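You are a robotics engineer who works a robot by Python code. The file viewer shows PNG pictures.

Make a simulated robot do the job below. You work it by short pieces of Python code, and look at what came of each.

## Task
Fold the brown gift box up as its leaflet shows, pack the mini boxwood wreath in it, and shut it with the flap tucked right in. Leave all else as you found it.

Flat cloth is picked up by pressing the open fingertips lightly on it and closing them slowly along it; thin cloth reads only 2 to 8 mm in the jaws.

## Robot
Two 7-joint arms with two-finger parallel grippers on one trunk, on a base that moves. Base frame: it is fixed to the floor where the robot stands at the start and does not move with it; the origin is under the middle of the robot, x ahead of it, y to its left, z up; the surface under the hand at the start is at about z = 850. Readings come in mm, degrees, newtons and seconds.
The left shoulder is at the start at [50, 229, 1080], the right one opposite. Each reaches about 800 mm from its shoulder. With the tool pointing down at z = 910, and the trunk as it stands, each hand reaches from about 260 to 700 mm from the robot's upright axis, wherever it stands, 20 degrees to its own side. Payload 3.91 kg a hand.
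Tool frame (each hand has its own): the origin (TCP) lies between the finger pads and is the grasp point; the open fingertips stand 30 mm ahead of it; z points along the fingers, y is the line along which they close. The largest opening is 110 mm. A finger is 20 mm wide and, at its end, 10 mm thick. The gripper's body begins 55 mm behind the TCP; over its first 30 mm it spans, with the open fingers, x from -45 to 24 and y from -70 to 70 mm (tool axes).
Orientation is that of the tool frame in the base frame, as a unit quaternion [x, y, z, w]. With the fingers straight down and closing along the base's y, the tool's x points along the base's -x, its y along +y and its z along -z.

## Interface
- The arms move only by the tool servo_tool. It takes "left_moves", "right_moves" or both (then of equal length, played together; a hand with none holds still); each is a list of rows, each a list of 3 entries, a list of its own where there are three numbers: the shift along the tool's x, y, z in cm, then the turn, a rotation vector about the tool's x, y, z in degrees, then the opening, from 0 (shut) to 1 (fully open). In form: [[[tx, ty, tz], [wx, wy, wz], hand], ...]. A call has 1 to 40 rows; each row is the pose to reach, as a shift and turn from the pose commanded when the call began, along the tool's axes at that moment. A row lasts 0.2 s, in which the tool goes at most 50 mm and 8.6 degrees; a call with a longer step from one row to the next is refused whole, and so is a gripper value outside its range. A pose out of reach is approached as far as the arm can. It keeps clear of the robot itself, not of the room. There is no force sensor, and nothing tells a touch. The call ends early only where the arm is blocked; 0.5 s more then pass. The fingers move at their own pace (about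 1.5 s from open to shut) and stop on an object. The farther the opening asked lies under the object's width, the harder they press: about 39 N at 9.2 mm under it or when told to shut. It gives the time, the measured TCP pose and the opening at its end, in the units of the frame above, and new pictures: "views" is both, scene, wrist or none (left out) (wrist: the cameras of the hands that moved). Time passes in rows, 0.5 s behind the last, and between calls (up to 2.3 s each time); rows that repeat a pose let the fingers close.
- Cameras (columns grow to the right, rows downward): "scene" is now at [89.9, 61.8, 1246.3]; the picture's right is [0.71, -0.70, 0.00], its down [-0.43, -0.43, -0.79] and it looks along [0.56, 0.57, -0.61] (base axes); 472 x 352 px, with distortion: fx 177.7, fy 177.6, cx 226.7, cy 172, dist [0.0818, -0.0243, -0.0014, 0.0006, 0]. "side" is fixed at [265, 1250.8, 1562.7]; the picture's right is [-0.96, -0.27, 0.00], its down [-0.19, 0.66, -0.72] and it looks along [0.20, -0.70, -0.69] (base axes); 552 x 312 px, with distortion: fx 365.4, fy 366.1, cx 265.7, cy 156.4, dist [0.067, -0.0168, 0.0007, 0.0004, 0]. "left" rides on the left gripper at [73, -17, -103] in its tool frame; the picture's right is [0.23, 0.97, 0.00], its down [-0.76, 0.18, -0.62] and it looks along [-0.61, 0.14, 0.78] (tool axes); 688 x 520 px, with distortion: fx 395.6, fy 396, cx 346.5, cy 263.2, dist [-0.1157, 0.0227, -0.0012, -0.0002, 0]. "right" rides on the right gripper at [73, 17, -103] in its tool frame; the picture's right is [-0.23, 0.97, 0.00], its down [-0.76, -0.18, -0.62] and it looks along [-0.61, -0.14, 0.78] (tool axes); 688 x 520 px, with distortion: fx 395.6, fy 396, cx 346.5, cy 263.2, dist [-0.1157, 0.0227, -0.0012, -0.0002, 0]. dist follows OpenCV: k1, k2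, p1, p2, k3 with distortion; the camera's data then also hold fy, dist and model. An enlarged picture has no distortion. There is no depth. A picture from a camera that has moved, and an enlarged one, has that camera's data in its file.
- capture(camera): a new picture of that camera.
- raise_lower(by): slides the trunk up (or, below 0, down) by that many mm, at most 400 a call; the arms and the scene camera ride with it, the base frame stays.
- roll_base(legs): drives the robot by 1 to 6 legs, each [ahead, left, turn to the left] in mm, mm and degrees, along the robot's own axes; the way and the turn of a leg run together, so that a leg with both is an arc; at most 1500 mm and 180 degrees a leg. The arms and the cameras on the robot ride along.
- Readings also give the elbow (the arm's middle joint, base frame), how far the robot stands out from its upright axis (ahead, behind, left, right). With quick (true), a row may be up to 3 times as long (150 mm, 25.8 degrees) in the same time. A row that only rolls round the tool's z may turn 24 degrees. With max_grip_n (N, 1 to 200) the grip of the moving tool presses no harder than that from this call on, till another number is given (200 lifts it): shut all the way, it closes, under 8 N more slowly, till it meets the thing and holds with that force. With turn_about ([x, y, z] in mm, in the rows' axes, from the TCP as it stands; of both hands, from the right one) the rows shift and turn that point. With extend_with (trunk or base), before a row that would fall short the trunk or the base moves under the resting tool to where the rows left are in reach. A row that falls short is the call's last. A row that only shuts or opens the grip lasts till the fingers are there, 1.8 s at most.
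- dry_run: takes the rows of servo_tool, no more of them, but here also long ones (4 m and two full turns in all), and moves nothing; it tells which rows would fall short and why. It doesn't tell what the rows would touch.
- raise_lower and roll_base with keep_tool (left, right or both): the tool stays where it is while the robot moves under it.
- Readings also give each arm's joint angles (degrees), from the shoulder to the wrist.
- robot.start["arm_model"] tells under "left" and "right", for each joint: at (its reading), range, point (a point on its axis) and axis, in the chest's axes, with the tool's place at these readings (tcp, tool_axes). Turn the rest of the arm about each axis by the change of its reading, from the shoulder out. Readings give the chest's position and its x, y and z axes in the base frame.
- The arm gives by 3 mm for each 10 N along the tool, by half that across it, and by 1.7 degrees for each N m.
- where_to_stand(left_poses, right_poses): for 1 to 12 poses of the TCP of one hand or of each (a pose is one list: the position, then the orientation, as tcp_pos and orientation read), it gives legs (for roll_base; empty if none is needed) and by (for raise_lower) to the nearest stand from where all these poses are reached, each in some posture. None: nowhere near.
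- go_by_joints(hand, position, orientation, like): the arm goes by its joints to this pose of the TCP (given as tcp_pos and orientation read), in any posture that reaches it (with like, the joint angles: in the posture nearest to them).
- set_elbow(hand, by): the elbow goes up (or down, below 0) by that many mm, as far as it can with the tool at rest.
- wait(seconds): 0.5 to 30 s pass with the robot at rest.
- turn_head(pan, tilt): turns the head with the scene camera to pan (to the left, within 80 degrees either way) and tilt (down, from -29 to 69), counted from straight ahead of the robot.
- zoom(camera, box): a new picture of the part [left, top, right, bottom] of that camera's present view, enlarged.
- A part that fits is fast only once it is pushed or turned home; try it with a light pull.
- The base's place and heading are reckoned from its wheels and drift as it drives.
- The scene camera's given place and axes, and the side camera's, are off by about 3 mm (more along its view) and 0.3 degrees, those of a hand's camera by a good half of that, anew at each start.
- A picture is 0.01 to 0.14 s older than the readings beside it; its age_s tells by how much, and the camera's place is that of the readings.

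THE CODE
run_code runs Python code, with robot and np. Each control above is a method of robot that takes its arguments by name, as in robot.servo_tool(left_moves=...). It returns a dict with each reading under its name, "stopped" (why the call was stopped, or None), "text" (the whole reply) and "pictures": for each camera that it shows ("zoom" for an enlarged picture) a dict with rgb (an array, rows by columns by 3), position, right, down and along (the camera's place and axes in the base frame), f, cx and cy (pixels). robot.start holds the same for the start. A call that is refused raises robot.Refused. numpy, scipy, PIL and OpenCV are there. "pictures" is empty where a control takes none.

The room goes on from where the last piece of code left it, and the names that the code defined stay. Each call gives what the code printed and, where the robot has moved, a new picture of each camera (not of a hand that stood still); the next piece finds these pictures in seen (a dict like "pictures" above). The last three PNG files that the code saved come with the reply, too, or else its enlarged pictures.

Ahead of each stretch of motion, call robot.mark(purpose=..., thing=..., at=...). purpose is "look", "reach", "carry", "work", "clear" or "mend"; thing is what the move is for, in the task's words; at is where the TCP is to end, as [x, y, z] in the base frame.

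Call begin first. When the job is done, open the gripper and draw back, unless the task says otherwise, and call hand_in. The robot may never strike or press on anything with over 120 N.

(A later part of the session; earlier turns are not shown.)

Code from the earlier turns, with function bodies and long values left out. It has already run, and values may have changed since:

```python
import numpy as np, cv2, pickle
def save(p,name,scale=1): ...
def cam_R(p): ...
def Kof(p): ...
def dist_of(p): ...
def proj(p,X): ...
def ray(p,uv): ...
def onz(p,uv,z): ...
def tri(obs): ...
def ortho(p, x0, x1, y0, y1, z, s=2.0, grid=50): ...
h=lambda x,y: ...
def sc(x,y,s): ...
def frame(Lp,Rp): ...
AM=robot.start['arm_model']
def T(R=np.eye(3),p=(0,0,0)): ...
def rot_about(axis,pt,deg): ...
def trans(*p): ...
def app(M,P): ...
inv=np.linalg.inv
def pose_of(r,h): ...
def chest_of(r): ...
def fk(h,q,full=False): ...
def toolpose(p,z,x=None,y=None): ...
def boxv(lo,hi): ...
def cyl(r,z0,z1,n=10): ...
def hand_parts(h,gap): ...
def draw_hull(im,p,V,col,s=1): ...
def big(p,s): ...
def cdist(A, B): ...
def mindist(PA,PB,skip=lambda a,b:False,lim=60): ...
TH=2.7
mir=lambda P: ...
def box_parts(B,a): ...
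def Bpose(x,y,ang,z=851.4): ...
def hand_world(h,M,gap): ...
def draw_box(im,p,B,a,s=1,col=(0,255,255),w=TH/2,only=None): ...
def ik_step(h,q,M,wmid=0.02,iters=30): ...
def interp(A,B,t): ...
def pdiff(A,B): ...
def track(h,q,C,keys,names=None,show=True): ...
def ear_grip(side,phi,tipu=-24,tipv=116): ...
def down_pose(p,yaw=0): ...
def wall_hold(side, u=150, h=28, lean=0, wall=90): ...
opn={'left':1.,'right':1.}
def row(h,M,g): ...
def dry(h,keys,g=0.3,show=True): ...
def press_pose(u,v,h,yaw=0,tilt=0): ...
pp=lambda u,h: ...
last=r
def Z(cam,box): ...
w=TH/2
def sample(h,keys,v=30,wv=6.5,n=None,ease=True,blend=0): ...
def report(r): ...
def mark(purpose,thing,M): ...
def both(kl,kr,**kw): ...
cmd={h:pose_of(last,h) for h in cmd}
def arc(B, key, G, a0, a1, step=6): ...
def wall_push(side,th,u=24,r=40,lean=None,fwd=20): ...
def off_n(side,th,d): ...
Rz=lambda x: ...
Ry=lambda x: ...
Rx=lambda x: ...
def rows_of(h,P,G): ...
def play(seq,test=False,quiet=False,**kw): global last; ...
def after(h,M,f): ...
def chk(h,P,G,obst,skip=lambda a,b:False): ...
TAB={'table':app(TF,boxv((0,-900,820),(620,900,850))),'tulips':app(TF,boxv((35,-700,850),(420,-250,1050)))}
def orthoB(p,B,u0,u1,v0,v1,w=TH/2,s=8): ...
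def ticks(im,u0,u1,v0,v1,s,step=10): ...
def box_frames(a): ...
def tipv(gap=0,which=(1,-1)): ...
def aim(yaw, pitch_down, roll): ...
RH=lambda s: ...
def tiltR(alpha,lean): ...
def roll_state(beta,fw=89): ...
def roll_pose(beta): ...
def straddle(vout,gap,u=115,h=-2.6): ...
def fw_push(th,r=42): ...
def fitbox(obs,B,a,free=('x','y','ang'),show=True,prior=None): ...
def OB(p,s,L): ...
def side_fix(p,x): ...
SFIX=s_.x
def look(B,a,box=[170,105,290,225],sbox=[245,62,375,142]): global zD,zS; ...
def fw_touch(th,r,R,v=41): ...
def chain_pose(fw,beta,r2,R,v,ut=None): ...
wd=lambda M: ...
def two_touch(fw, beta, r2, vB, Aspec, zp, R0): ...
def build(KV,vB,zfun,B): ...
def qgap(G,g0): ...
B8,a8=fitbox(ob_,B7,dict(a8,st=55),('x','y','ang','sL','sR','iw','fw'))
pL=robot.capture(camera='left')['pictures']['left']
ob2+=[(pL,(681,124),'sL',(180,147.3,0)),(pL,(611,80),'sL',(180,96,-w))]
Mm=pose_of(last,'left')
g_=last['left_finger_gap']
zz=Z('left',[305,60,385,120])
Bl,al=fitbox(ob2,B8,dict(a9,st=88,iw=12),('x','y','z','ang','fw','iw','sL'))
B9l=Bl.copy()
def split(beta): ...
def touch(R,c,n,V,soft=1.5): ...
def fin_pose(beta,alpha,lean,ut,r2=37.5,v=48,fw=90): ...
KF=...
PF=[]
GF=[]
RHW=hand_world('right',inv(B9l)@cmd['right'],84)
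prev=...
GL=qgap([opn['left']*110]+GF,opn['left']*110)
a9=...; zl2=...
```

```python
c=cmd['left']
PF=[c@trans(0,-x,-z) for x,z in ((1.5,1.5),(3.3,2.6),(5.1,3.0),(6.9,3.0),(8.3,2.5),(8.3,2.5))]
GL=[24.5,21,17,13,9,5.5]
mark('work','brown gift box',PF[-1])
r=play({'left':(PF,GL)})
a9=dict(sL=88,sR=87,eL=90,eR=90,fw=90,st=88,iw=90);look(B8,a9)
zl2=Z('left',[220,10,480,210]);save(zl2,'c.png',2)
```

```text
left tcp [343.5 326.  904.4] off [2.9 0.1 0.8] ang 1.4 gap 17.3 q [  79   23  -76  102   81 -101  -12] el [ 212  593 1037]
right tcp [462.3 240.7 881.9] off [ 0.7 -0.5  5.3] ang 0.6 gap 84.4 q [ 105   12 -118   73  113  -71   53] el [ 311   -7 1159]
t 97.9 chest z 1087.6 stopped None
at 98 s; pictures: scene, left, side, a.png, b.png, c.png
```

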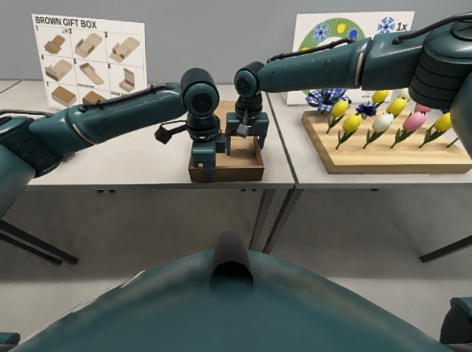

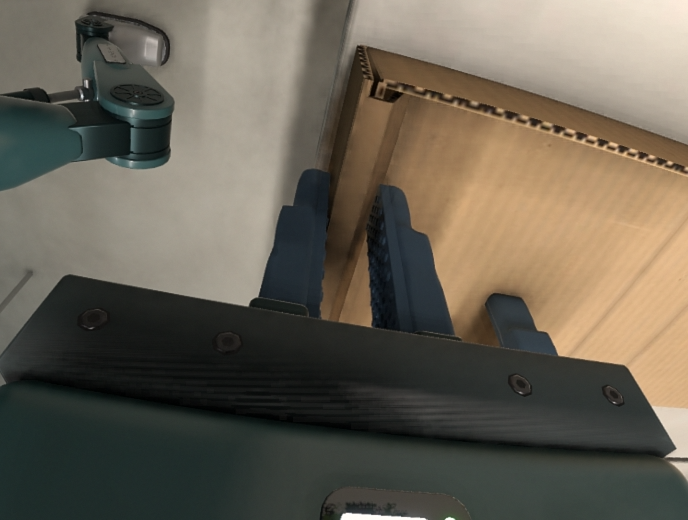

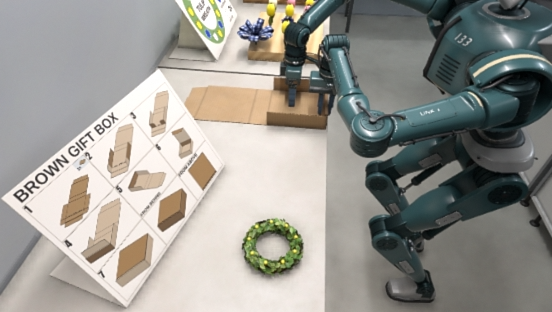

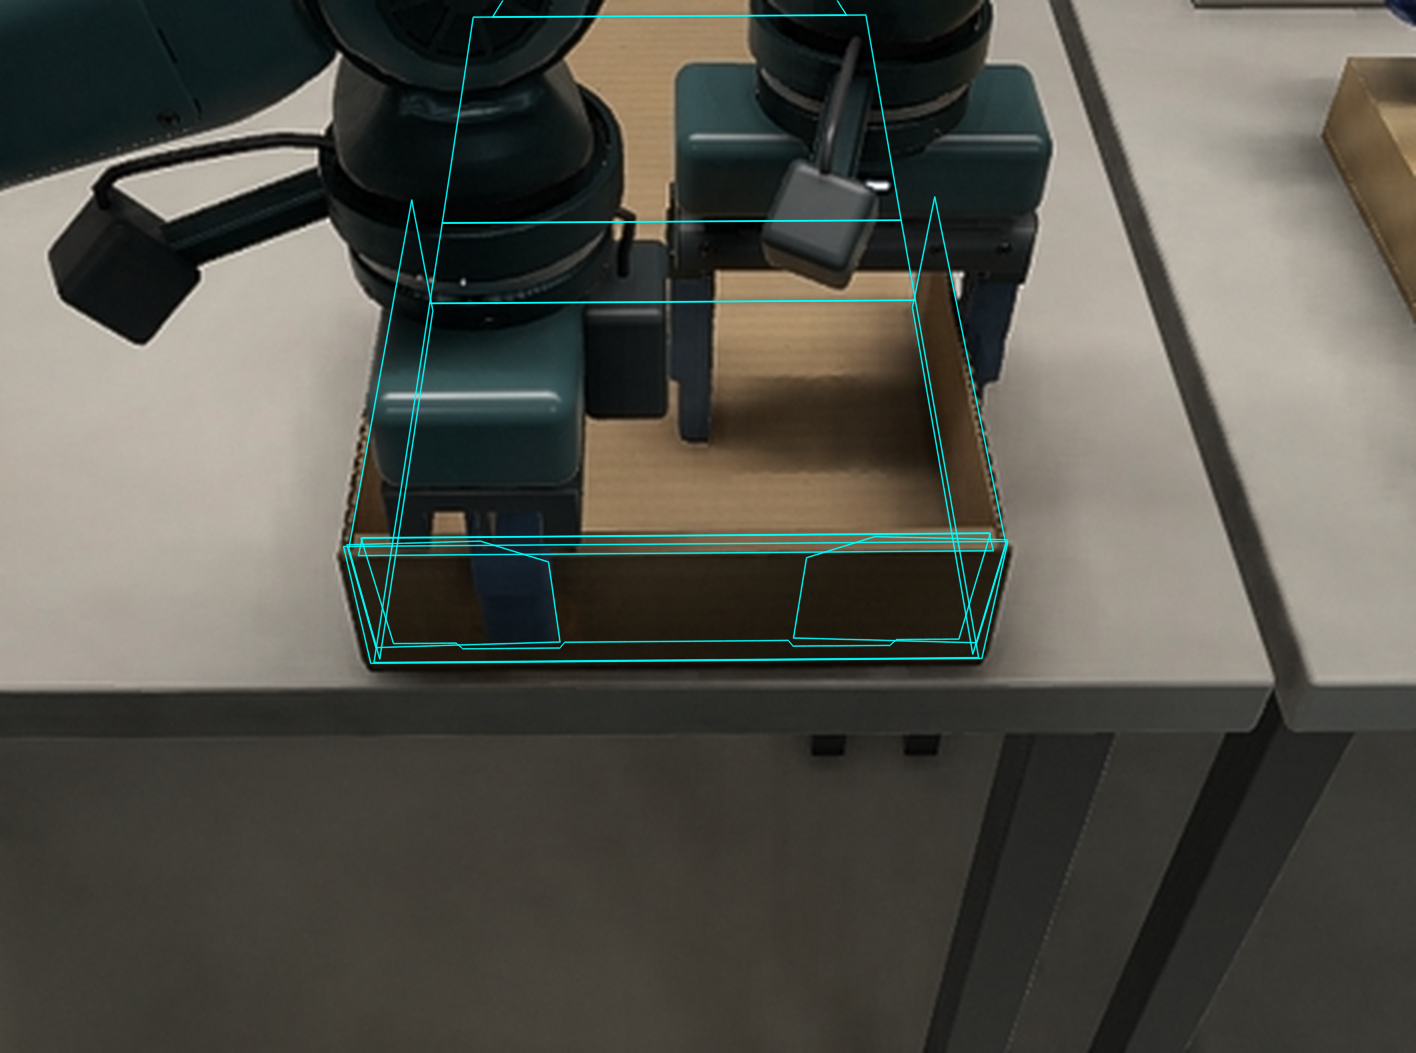

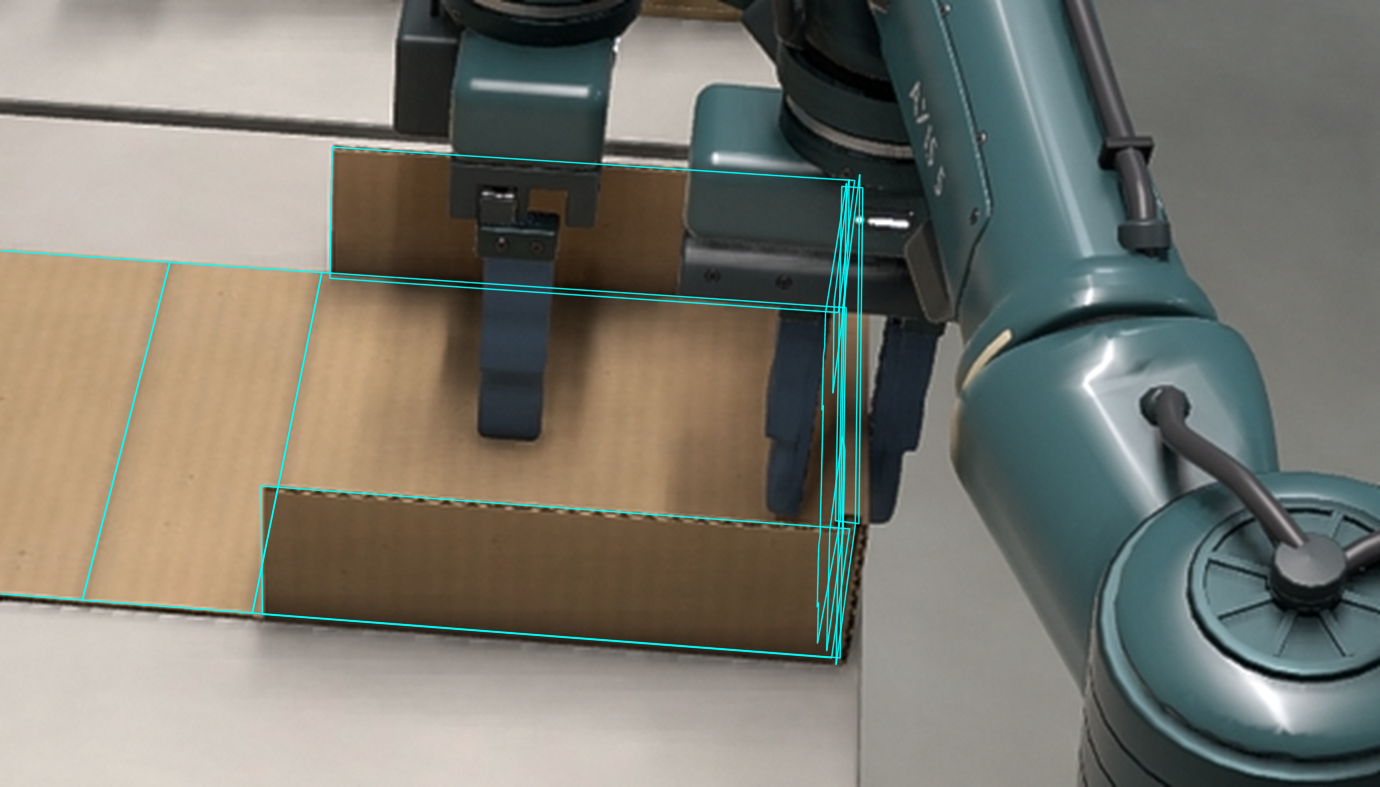

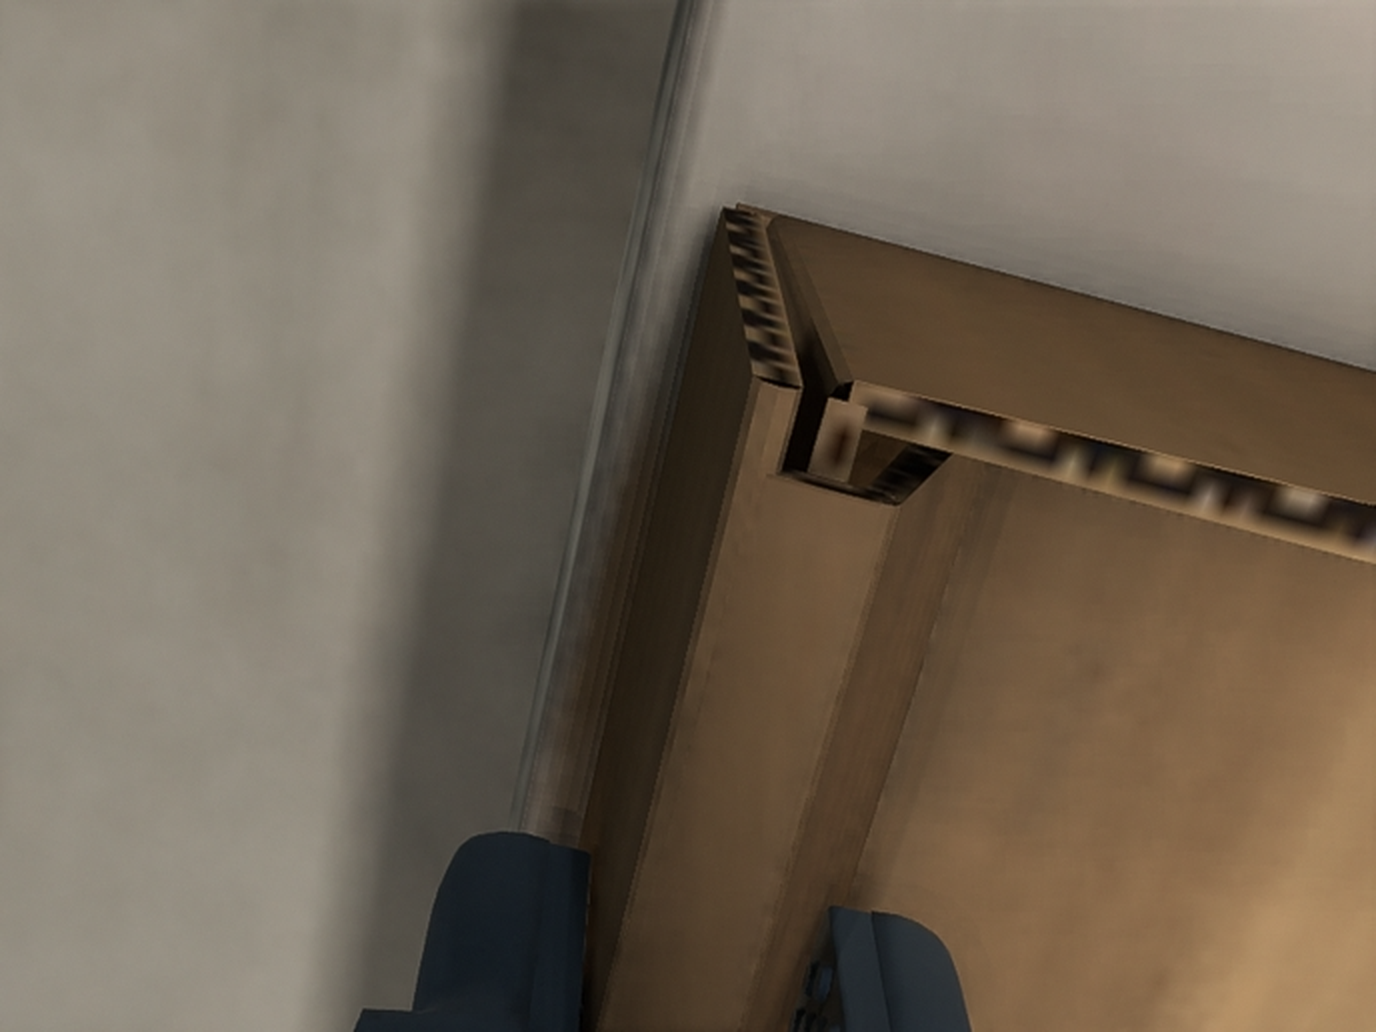

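```python
zl3=Z('left',[335,70,435,230]);save(zl3,'a.png',2)
zz=side_fix(Z('side',[305,85,345,125]),SFIX);save(zz,'b.png',2.5)
ob2=OB(zl2,2,[((752,376),'fw',(-52.8,97.4,-w)),((802,385),'fw',(-52.8,97.4,w)),((856,381),'sL',(3,147.3,-w)),((768,475),'st',(-52.8,93.3,-w)),((888,503),'st',(-59.8,93,-w)),((723,208),'fw',(-4,97.4,-w))])
pL=robot.capture(camera='left')['pictures']['left']
Mm=pose_of(last,'left');g_=last['left_finger_gap']
Bl,al=fitbox(ob2,B9l,dict(a9,st=80,iw=88,sL=89),('x','y','z','fw','st'))
print(app(inv(Bl)@Mm,[(0,-g_/2,30),(0,g_/2,30)]).round(1))
```

```text
{'x': 347.3, 'y': 277.7, 'z': 850.4, 'fw': 89.2, 'st': 101.6} res mm [0.1 0.3 0.1 0.2 0.1 0.2]
[[-3.9 48.3 23.8]
 [13.4 48.3 24.3]]
at 98 s; pictures: a.png, b.png
```

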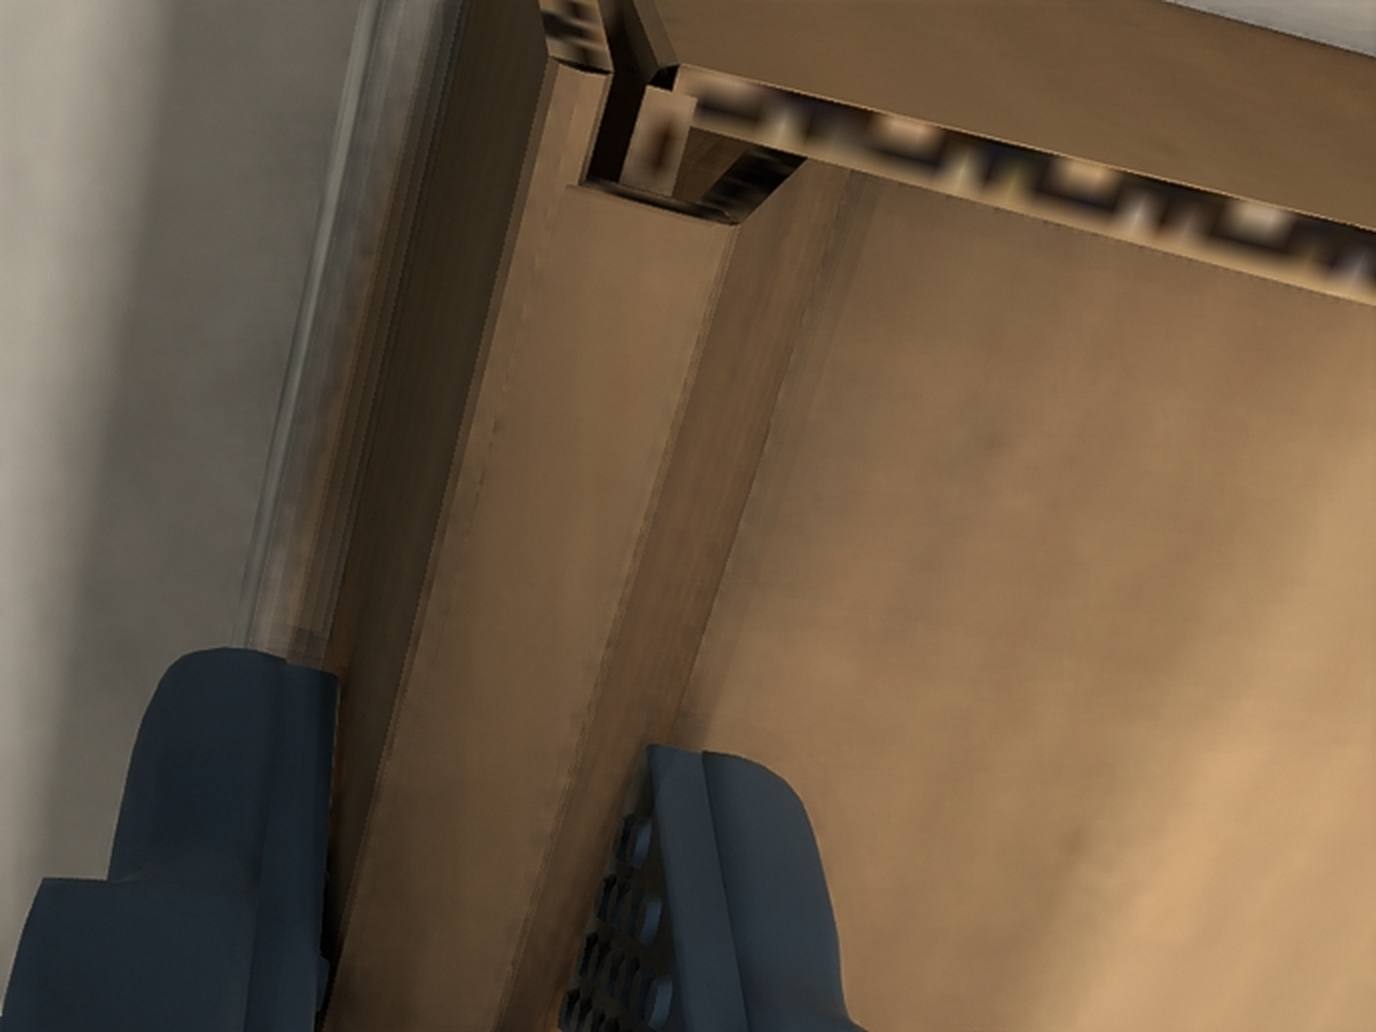

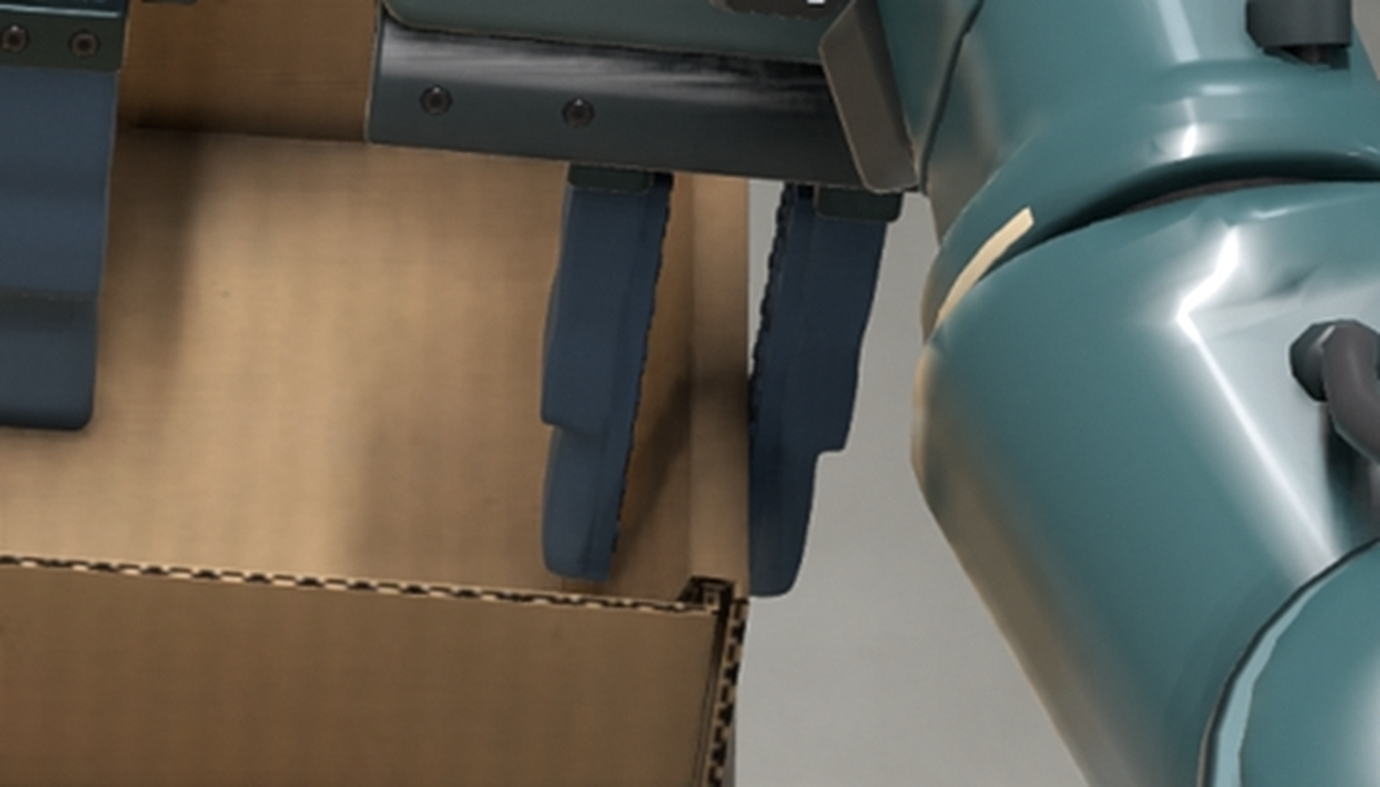

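```python
pl=robot.capture(camera='left')['pictures']['left'];pr=robot.capture(camera='right')['pictures']['right']
save(pl,'a.png',1.5);save(pr,'b.png',1.5)
zS=Z('scene',[170,105,290,225]);save(zS,'c.png',2.5)
```

```text
at 98 s; pictures: a.png, b.png, c.png
```

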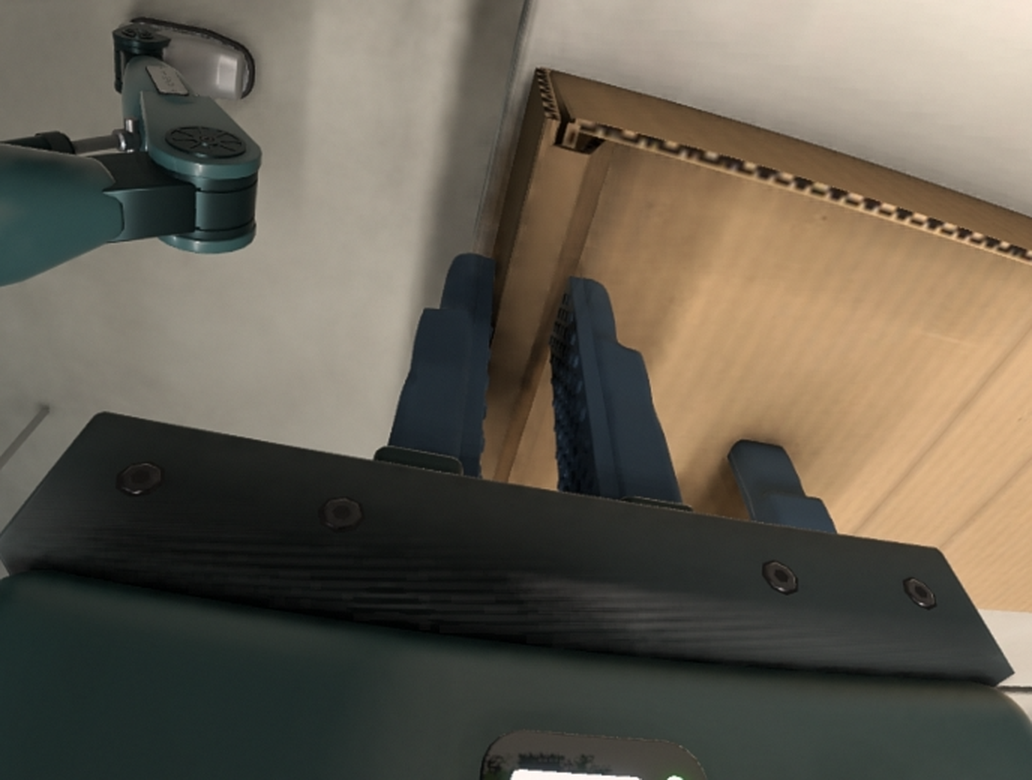

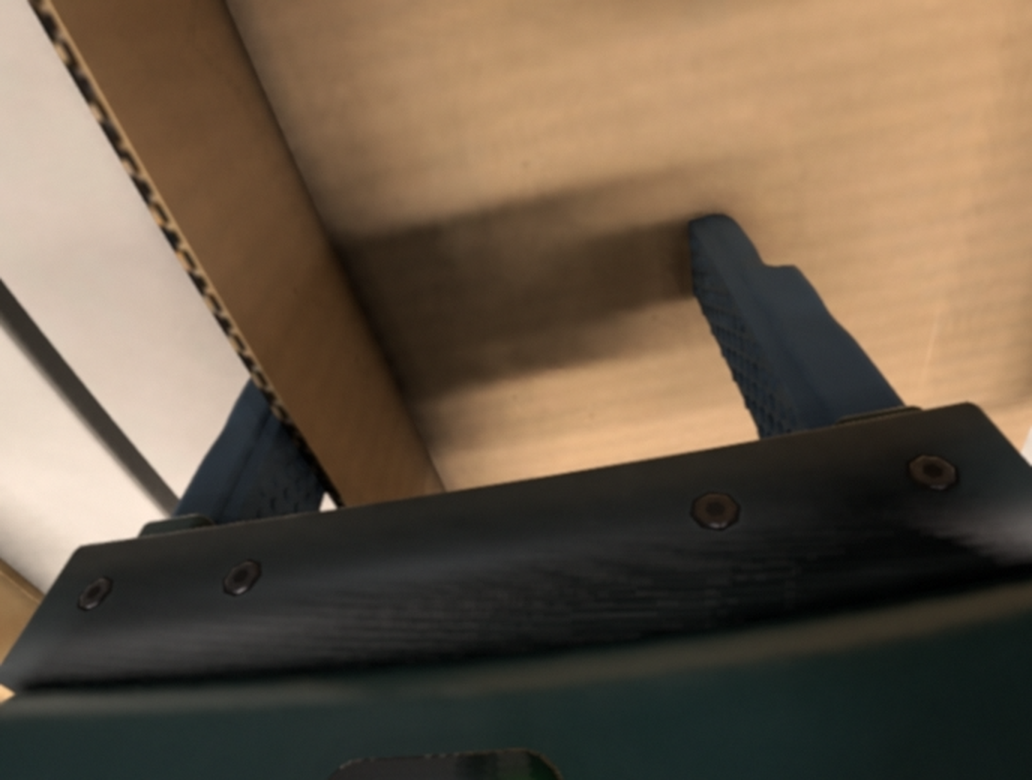

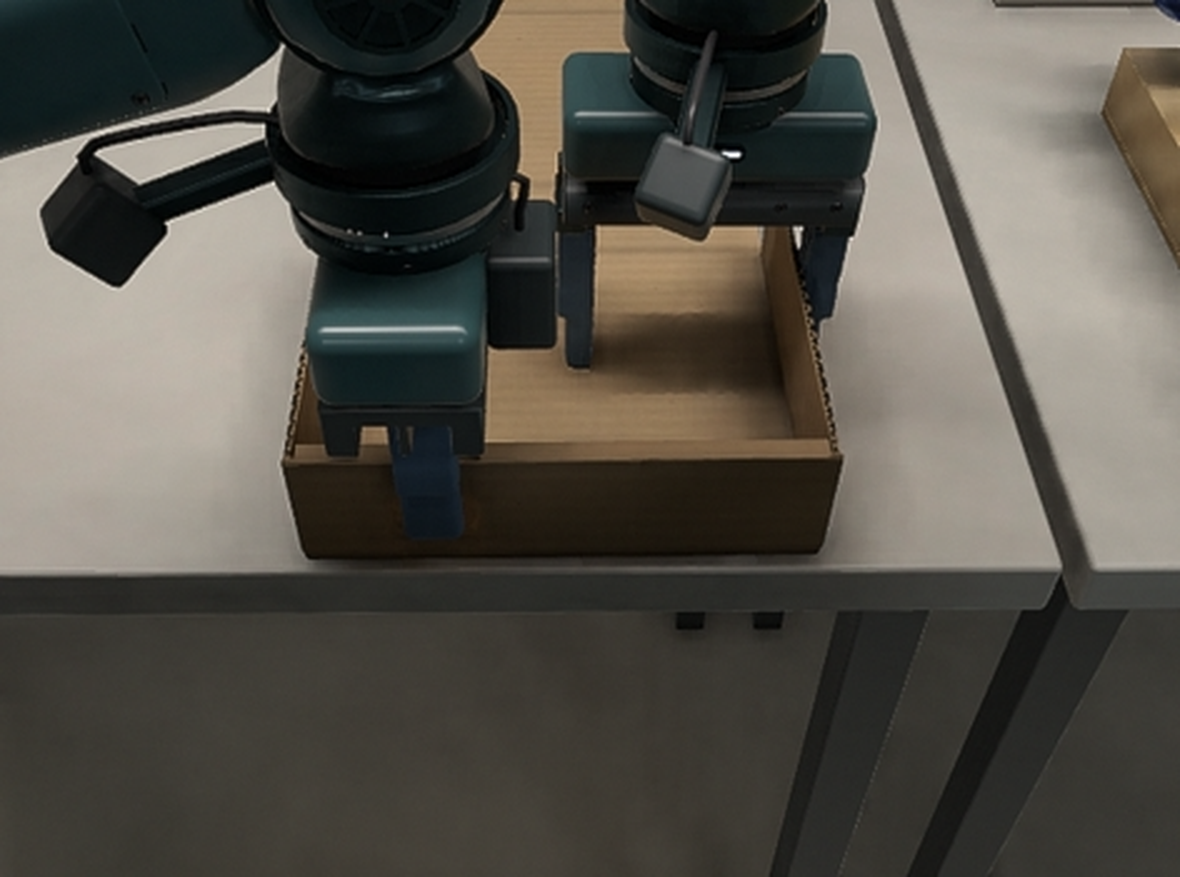

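```python
Bl=B9l if np.shape(B9l)==(4,4) else Bpose(346.0,278.1,9.2,852.2)
print(np.round(inv(Bl)@cmd['left'],2)); print(np.round(tiltR(-2.5,0),3))
v0=(inv(Bl)@cmd['left'])[1,3]
def pinch(g,al,hT,uA=-2.5,v=None):
    R=tiltR(al,0);y,z=R[:,1],R[:,2];PA=np.array([uA,v0 if v is None else v,52.])
    tipB=PA+y*g; s=(hT-tipB[2])/z[2]
    return Bl@T(R,PA+y*g/2+z*(s-30))
rows=[(17.5,0,21.4,5.5),(20,-.5,21,13),(23,-1,19,17),(26,-1.8,15.5,21),(29,-2.5,11,25),(30.5,-2.5,7,29),(30.5,-2.5,5.5,29),(30.5,-2.5,5.5,29),
      (28.5,-2.3,5.5,29),(26,-1.8,5.5,25.5),(23,-1.3,5.5,22),(20,-.8,5.5,18.5),(17,-.3,5.5,15),(14,.2,5.5,11.5),(11.5,.5,5.5,8),(10,.5,5.5,4.5),(9.5,.3,5.5,0),(9.5,.3,5.5,0)]
P=[pinch(*r_[:3]) for r_ in rows];G=[r_[3] for r_ in rows]
for M in P[::3]: print(np.round((inv(Bl)@M)[:3,3],1))
chk('left',P,[r_[0] for r_ in rows],{**hand_world('right',pose_of(last,'right'),83.6)})
play({'left':(P,G)},test=True)
```

```text
[[ 0.    1.    0.    2.34]
 [ 1.    0.    0.   48.  ]
 [ 0.    0.   -1.   51.39]
 [ 0.    0.    0.    1.  ]]
[[ 0.     0.999 -0.044]
 [ 1.     0.     0.   ]
 [ 0.    -0.044 -0.999]]
[ 6.2 48.  51.4]
[10.3 48.  45.9]
[12.1 48.  36.1]
[10.  48.  35.9]
[ 5.9 48.  35.5]
[ 2.6 48.  35.5]
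left [22, 22, 22, 22, 22, 22, 22, 22, 22, 22, 22, 22, 22, 22, 22, 22, 22, 22] (np.float64(22.0), 'side', 'cam')
dry: 18 rows; every row is in reach
at 98 s; pictures: scene, side
```

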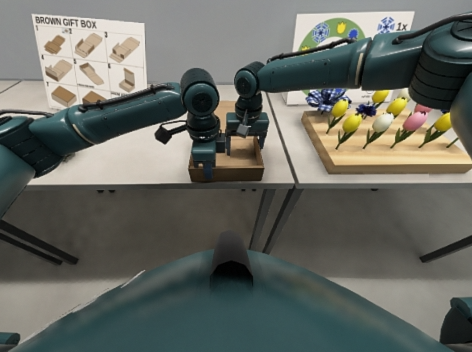

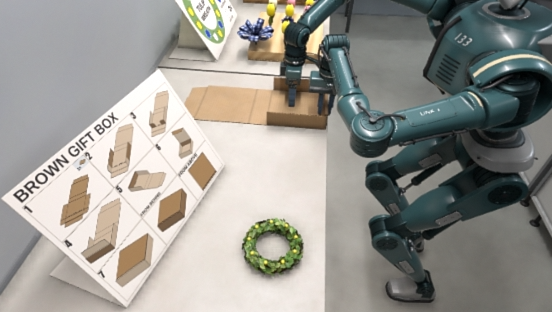

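```python
mark('mend','inner wall of the brown gift box: tabs stuck on the floor, pinch lower',P[-1])
r=play({'left':(P,G)},views='wrist')
save(r['pictures']['left'],'a.png',1.5)
print(np.round(inv(Bl)@pose_of(r,'left'),3))
```

```text
left tcp [341.4 325.6 889.2] off [ 0.8 -0.3  1.5] ang 0.3 gap 8.6 q [  77   23  -77  101   80 -100  -13] el [ 211  591 1028]
right tcp [462.  240.2 883.4] off [ 0.4 -1.   6.8] ang 0.8 gap 84.2 q [ 105   12 -118   73  113  -71   53] el [ 311   -7 1159]
t 101.6 chest z 1087.6 stopped None
[[ 2.0000e-03  1.0000e+00  2.0000e-03  3.0860e+00]
 [ 1.0000e+00 -2.0000e-03  4.0000e-03  4.7578e+01]
 [ 4.0000e-03  2.0000e-03 -1.0000e+00  3.6962e+01]
 [ 0.0000e+00  0.0000e+00  0.0000e+00  1.0000e+00]]
at 102 s; pictures: scene, left, side, a.png
```

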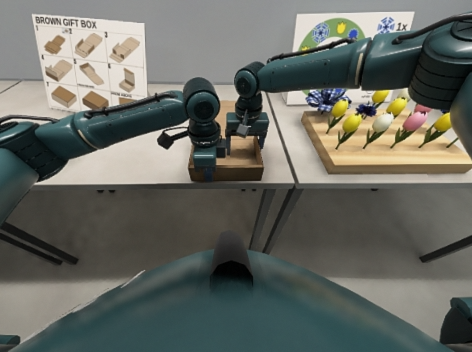

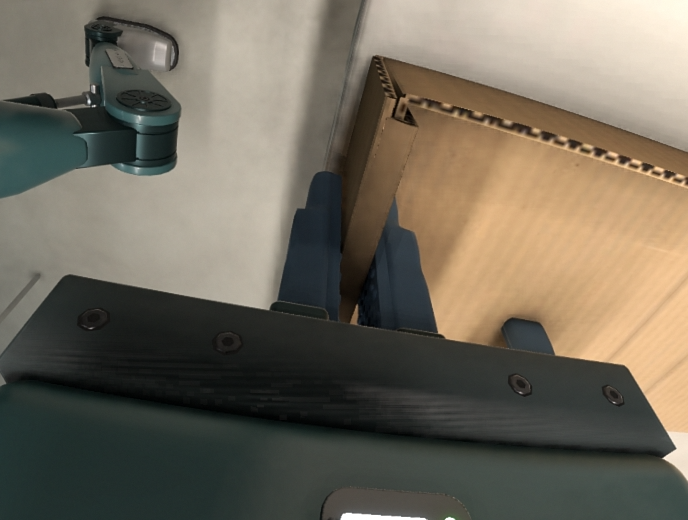

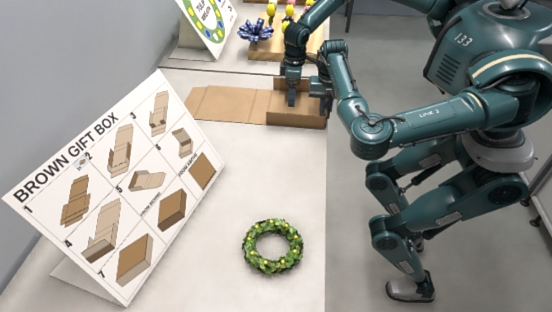

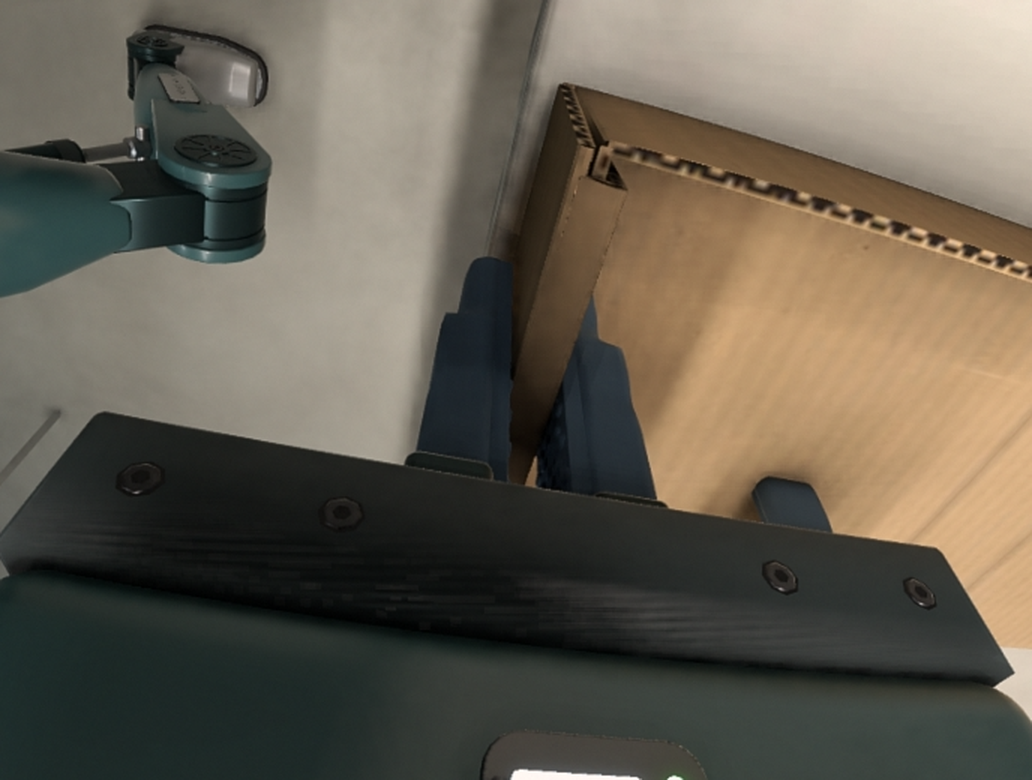

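```python
z1=Z('left',[345,45,460,160]);save(z1,'a.png',1.5)
z2=Z('scene',[215,150,275,195]);save(z2,'b.png',2)
z3=side_fix(Z('side',[290,70,350,135]),SFIX);save(z3,'c.png',2)
print(z1['rgb'].shape,z2['rgb'].shape,z3['rgb'].shape)
```

```text
(516, 688, 3) (351, 472, 3) (315, 552, 3)
at 102 s; pictures: a.png, b.png, c.png
```

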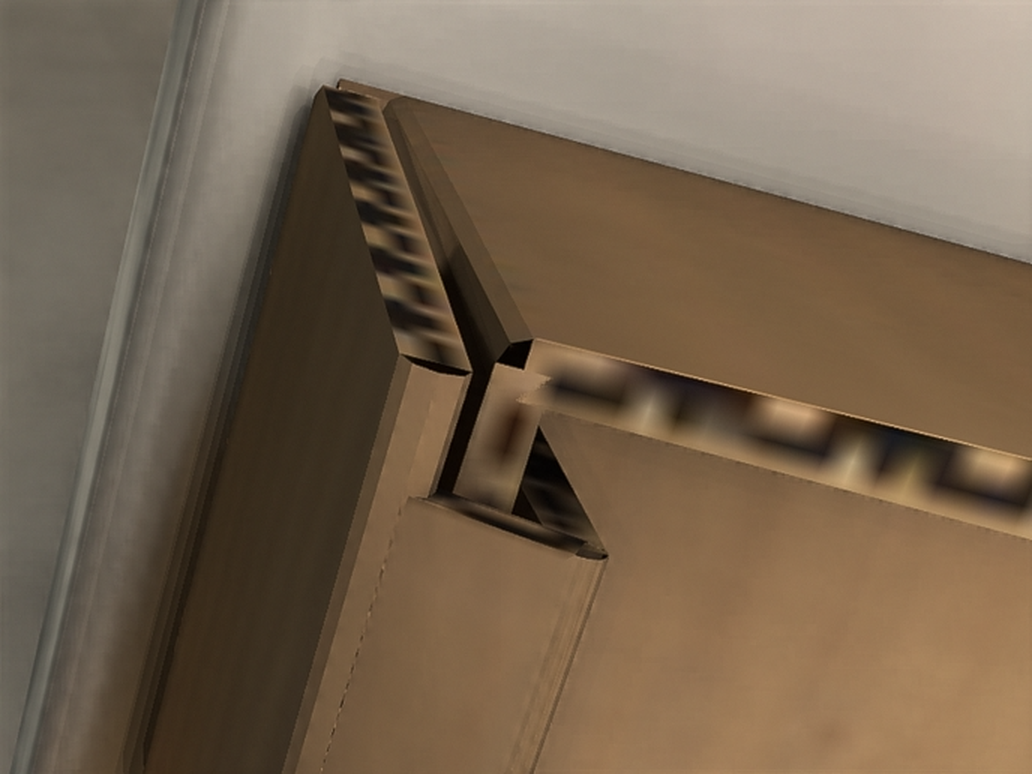

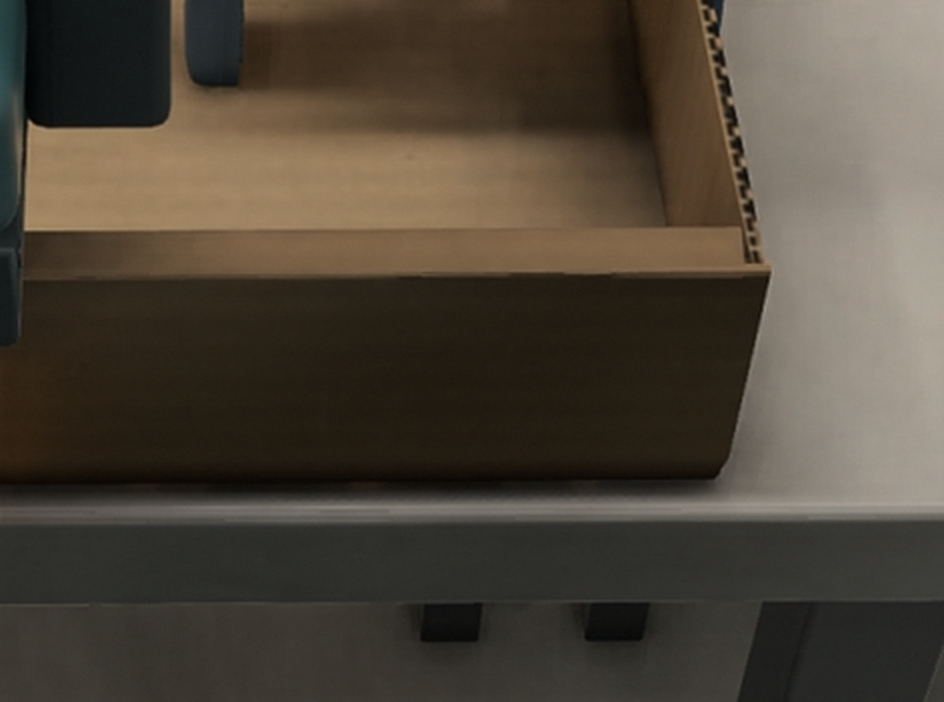

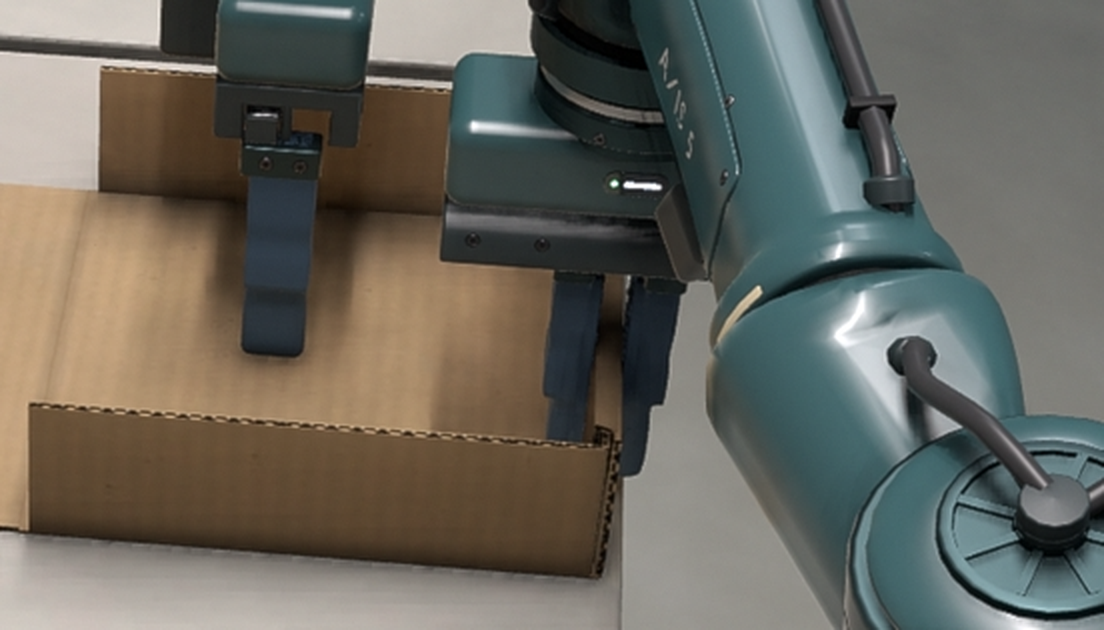

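```python
P=[pinch(9.5,.3,5.5),pinch(9.5,0,4.5,uA=-2.2),pinch(9.5,0,3.0,uA=-2.0),pinch(9.5,0,2.0,uA=-2.0),pinch(9.5,0,2.0,uA=-2.0)]
mark('work','press the inner wall tabs into the floor slots',P[-1])
r=play({'left':(P,0)},max_grip_n=10)
print(np.round((inv(Bl)@pose_of(r,'left'))[:3,3],1))
z1=Z('left',[345,45,460,160]);save(z1,'a.png',1.5)
z2=Z('scene',[215,150,275,195]);save(z2,'b.png',2)
```

```text
left tcp [340.7 324.9 887.9] off [-0.3 -1.1  3.7] ang 0.3 gap 9.3 q [  77   23  -77  101   80 -100  -13] el [ 214  593 1028]
right tcp [462.  240.2 883.4] off [ 0.4 -1.   6.8] ang 0.9 gap 84.2 q [ 105   12 -118   73  113  -71   53] el [ 312   -5 1159]
t 102.8 chest z 1087.7 stopped None
[ 2.3 47.  35.7]
at 103 s; pictures: scene, side, a.png, b.png
```

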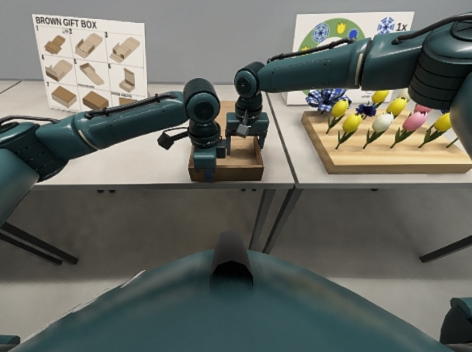

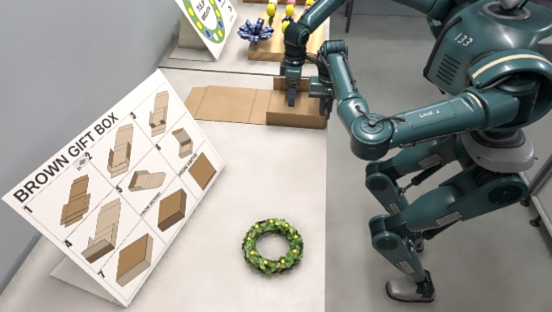

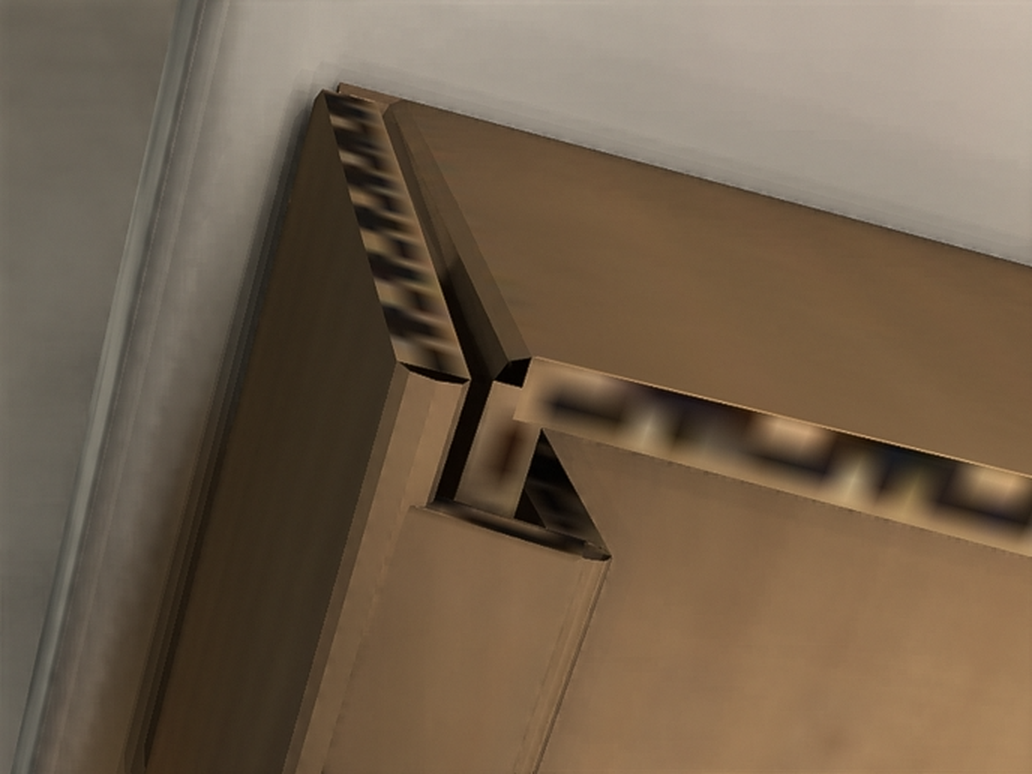

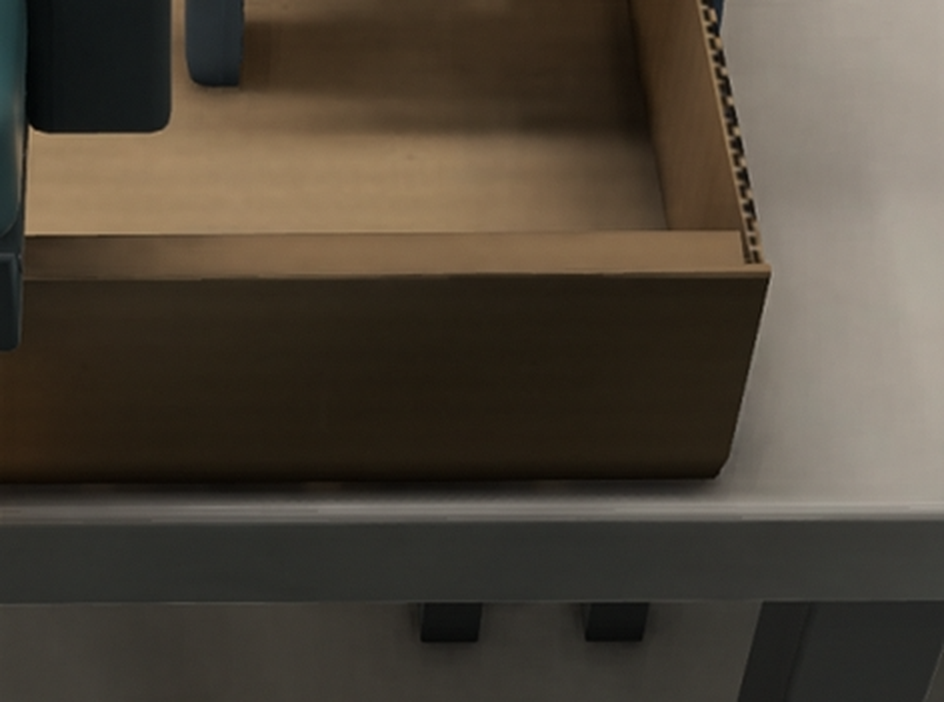

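```python
import time
for h in AM: print(h,np.round(AM[h]['range']).astype(int).tolist())
z1=Z('scene',[25,5,155,120]);save(z1,'a.png',2.5)
z2=side_fix(Z('side',[0,60,320,312]),SFIX);save(z2,'b.png',2.5)
print({k:np.round([v.min(0),v.max(0)]).tolist() for k,v in TAB.items()})
```

```text
left [[-66, 170], [-23, 147], [-147, 147], [2, 144], [-164, 164], [-115, 115], [-172, 172]]
right [[-66, 170], [-23, 147], [-147, 147], [2, 144], [-164, 164], [-115, 115], [-172, 172]]
{'table': [[199.0, -619.0, 820.0], [1086.0, 1255.0, 850.0]], 'tulips': [[409.0, -416.0, 850.0], [858.0, 88.0, 1050.0]]}
at 103 s; pictures: a.png, b.png
```

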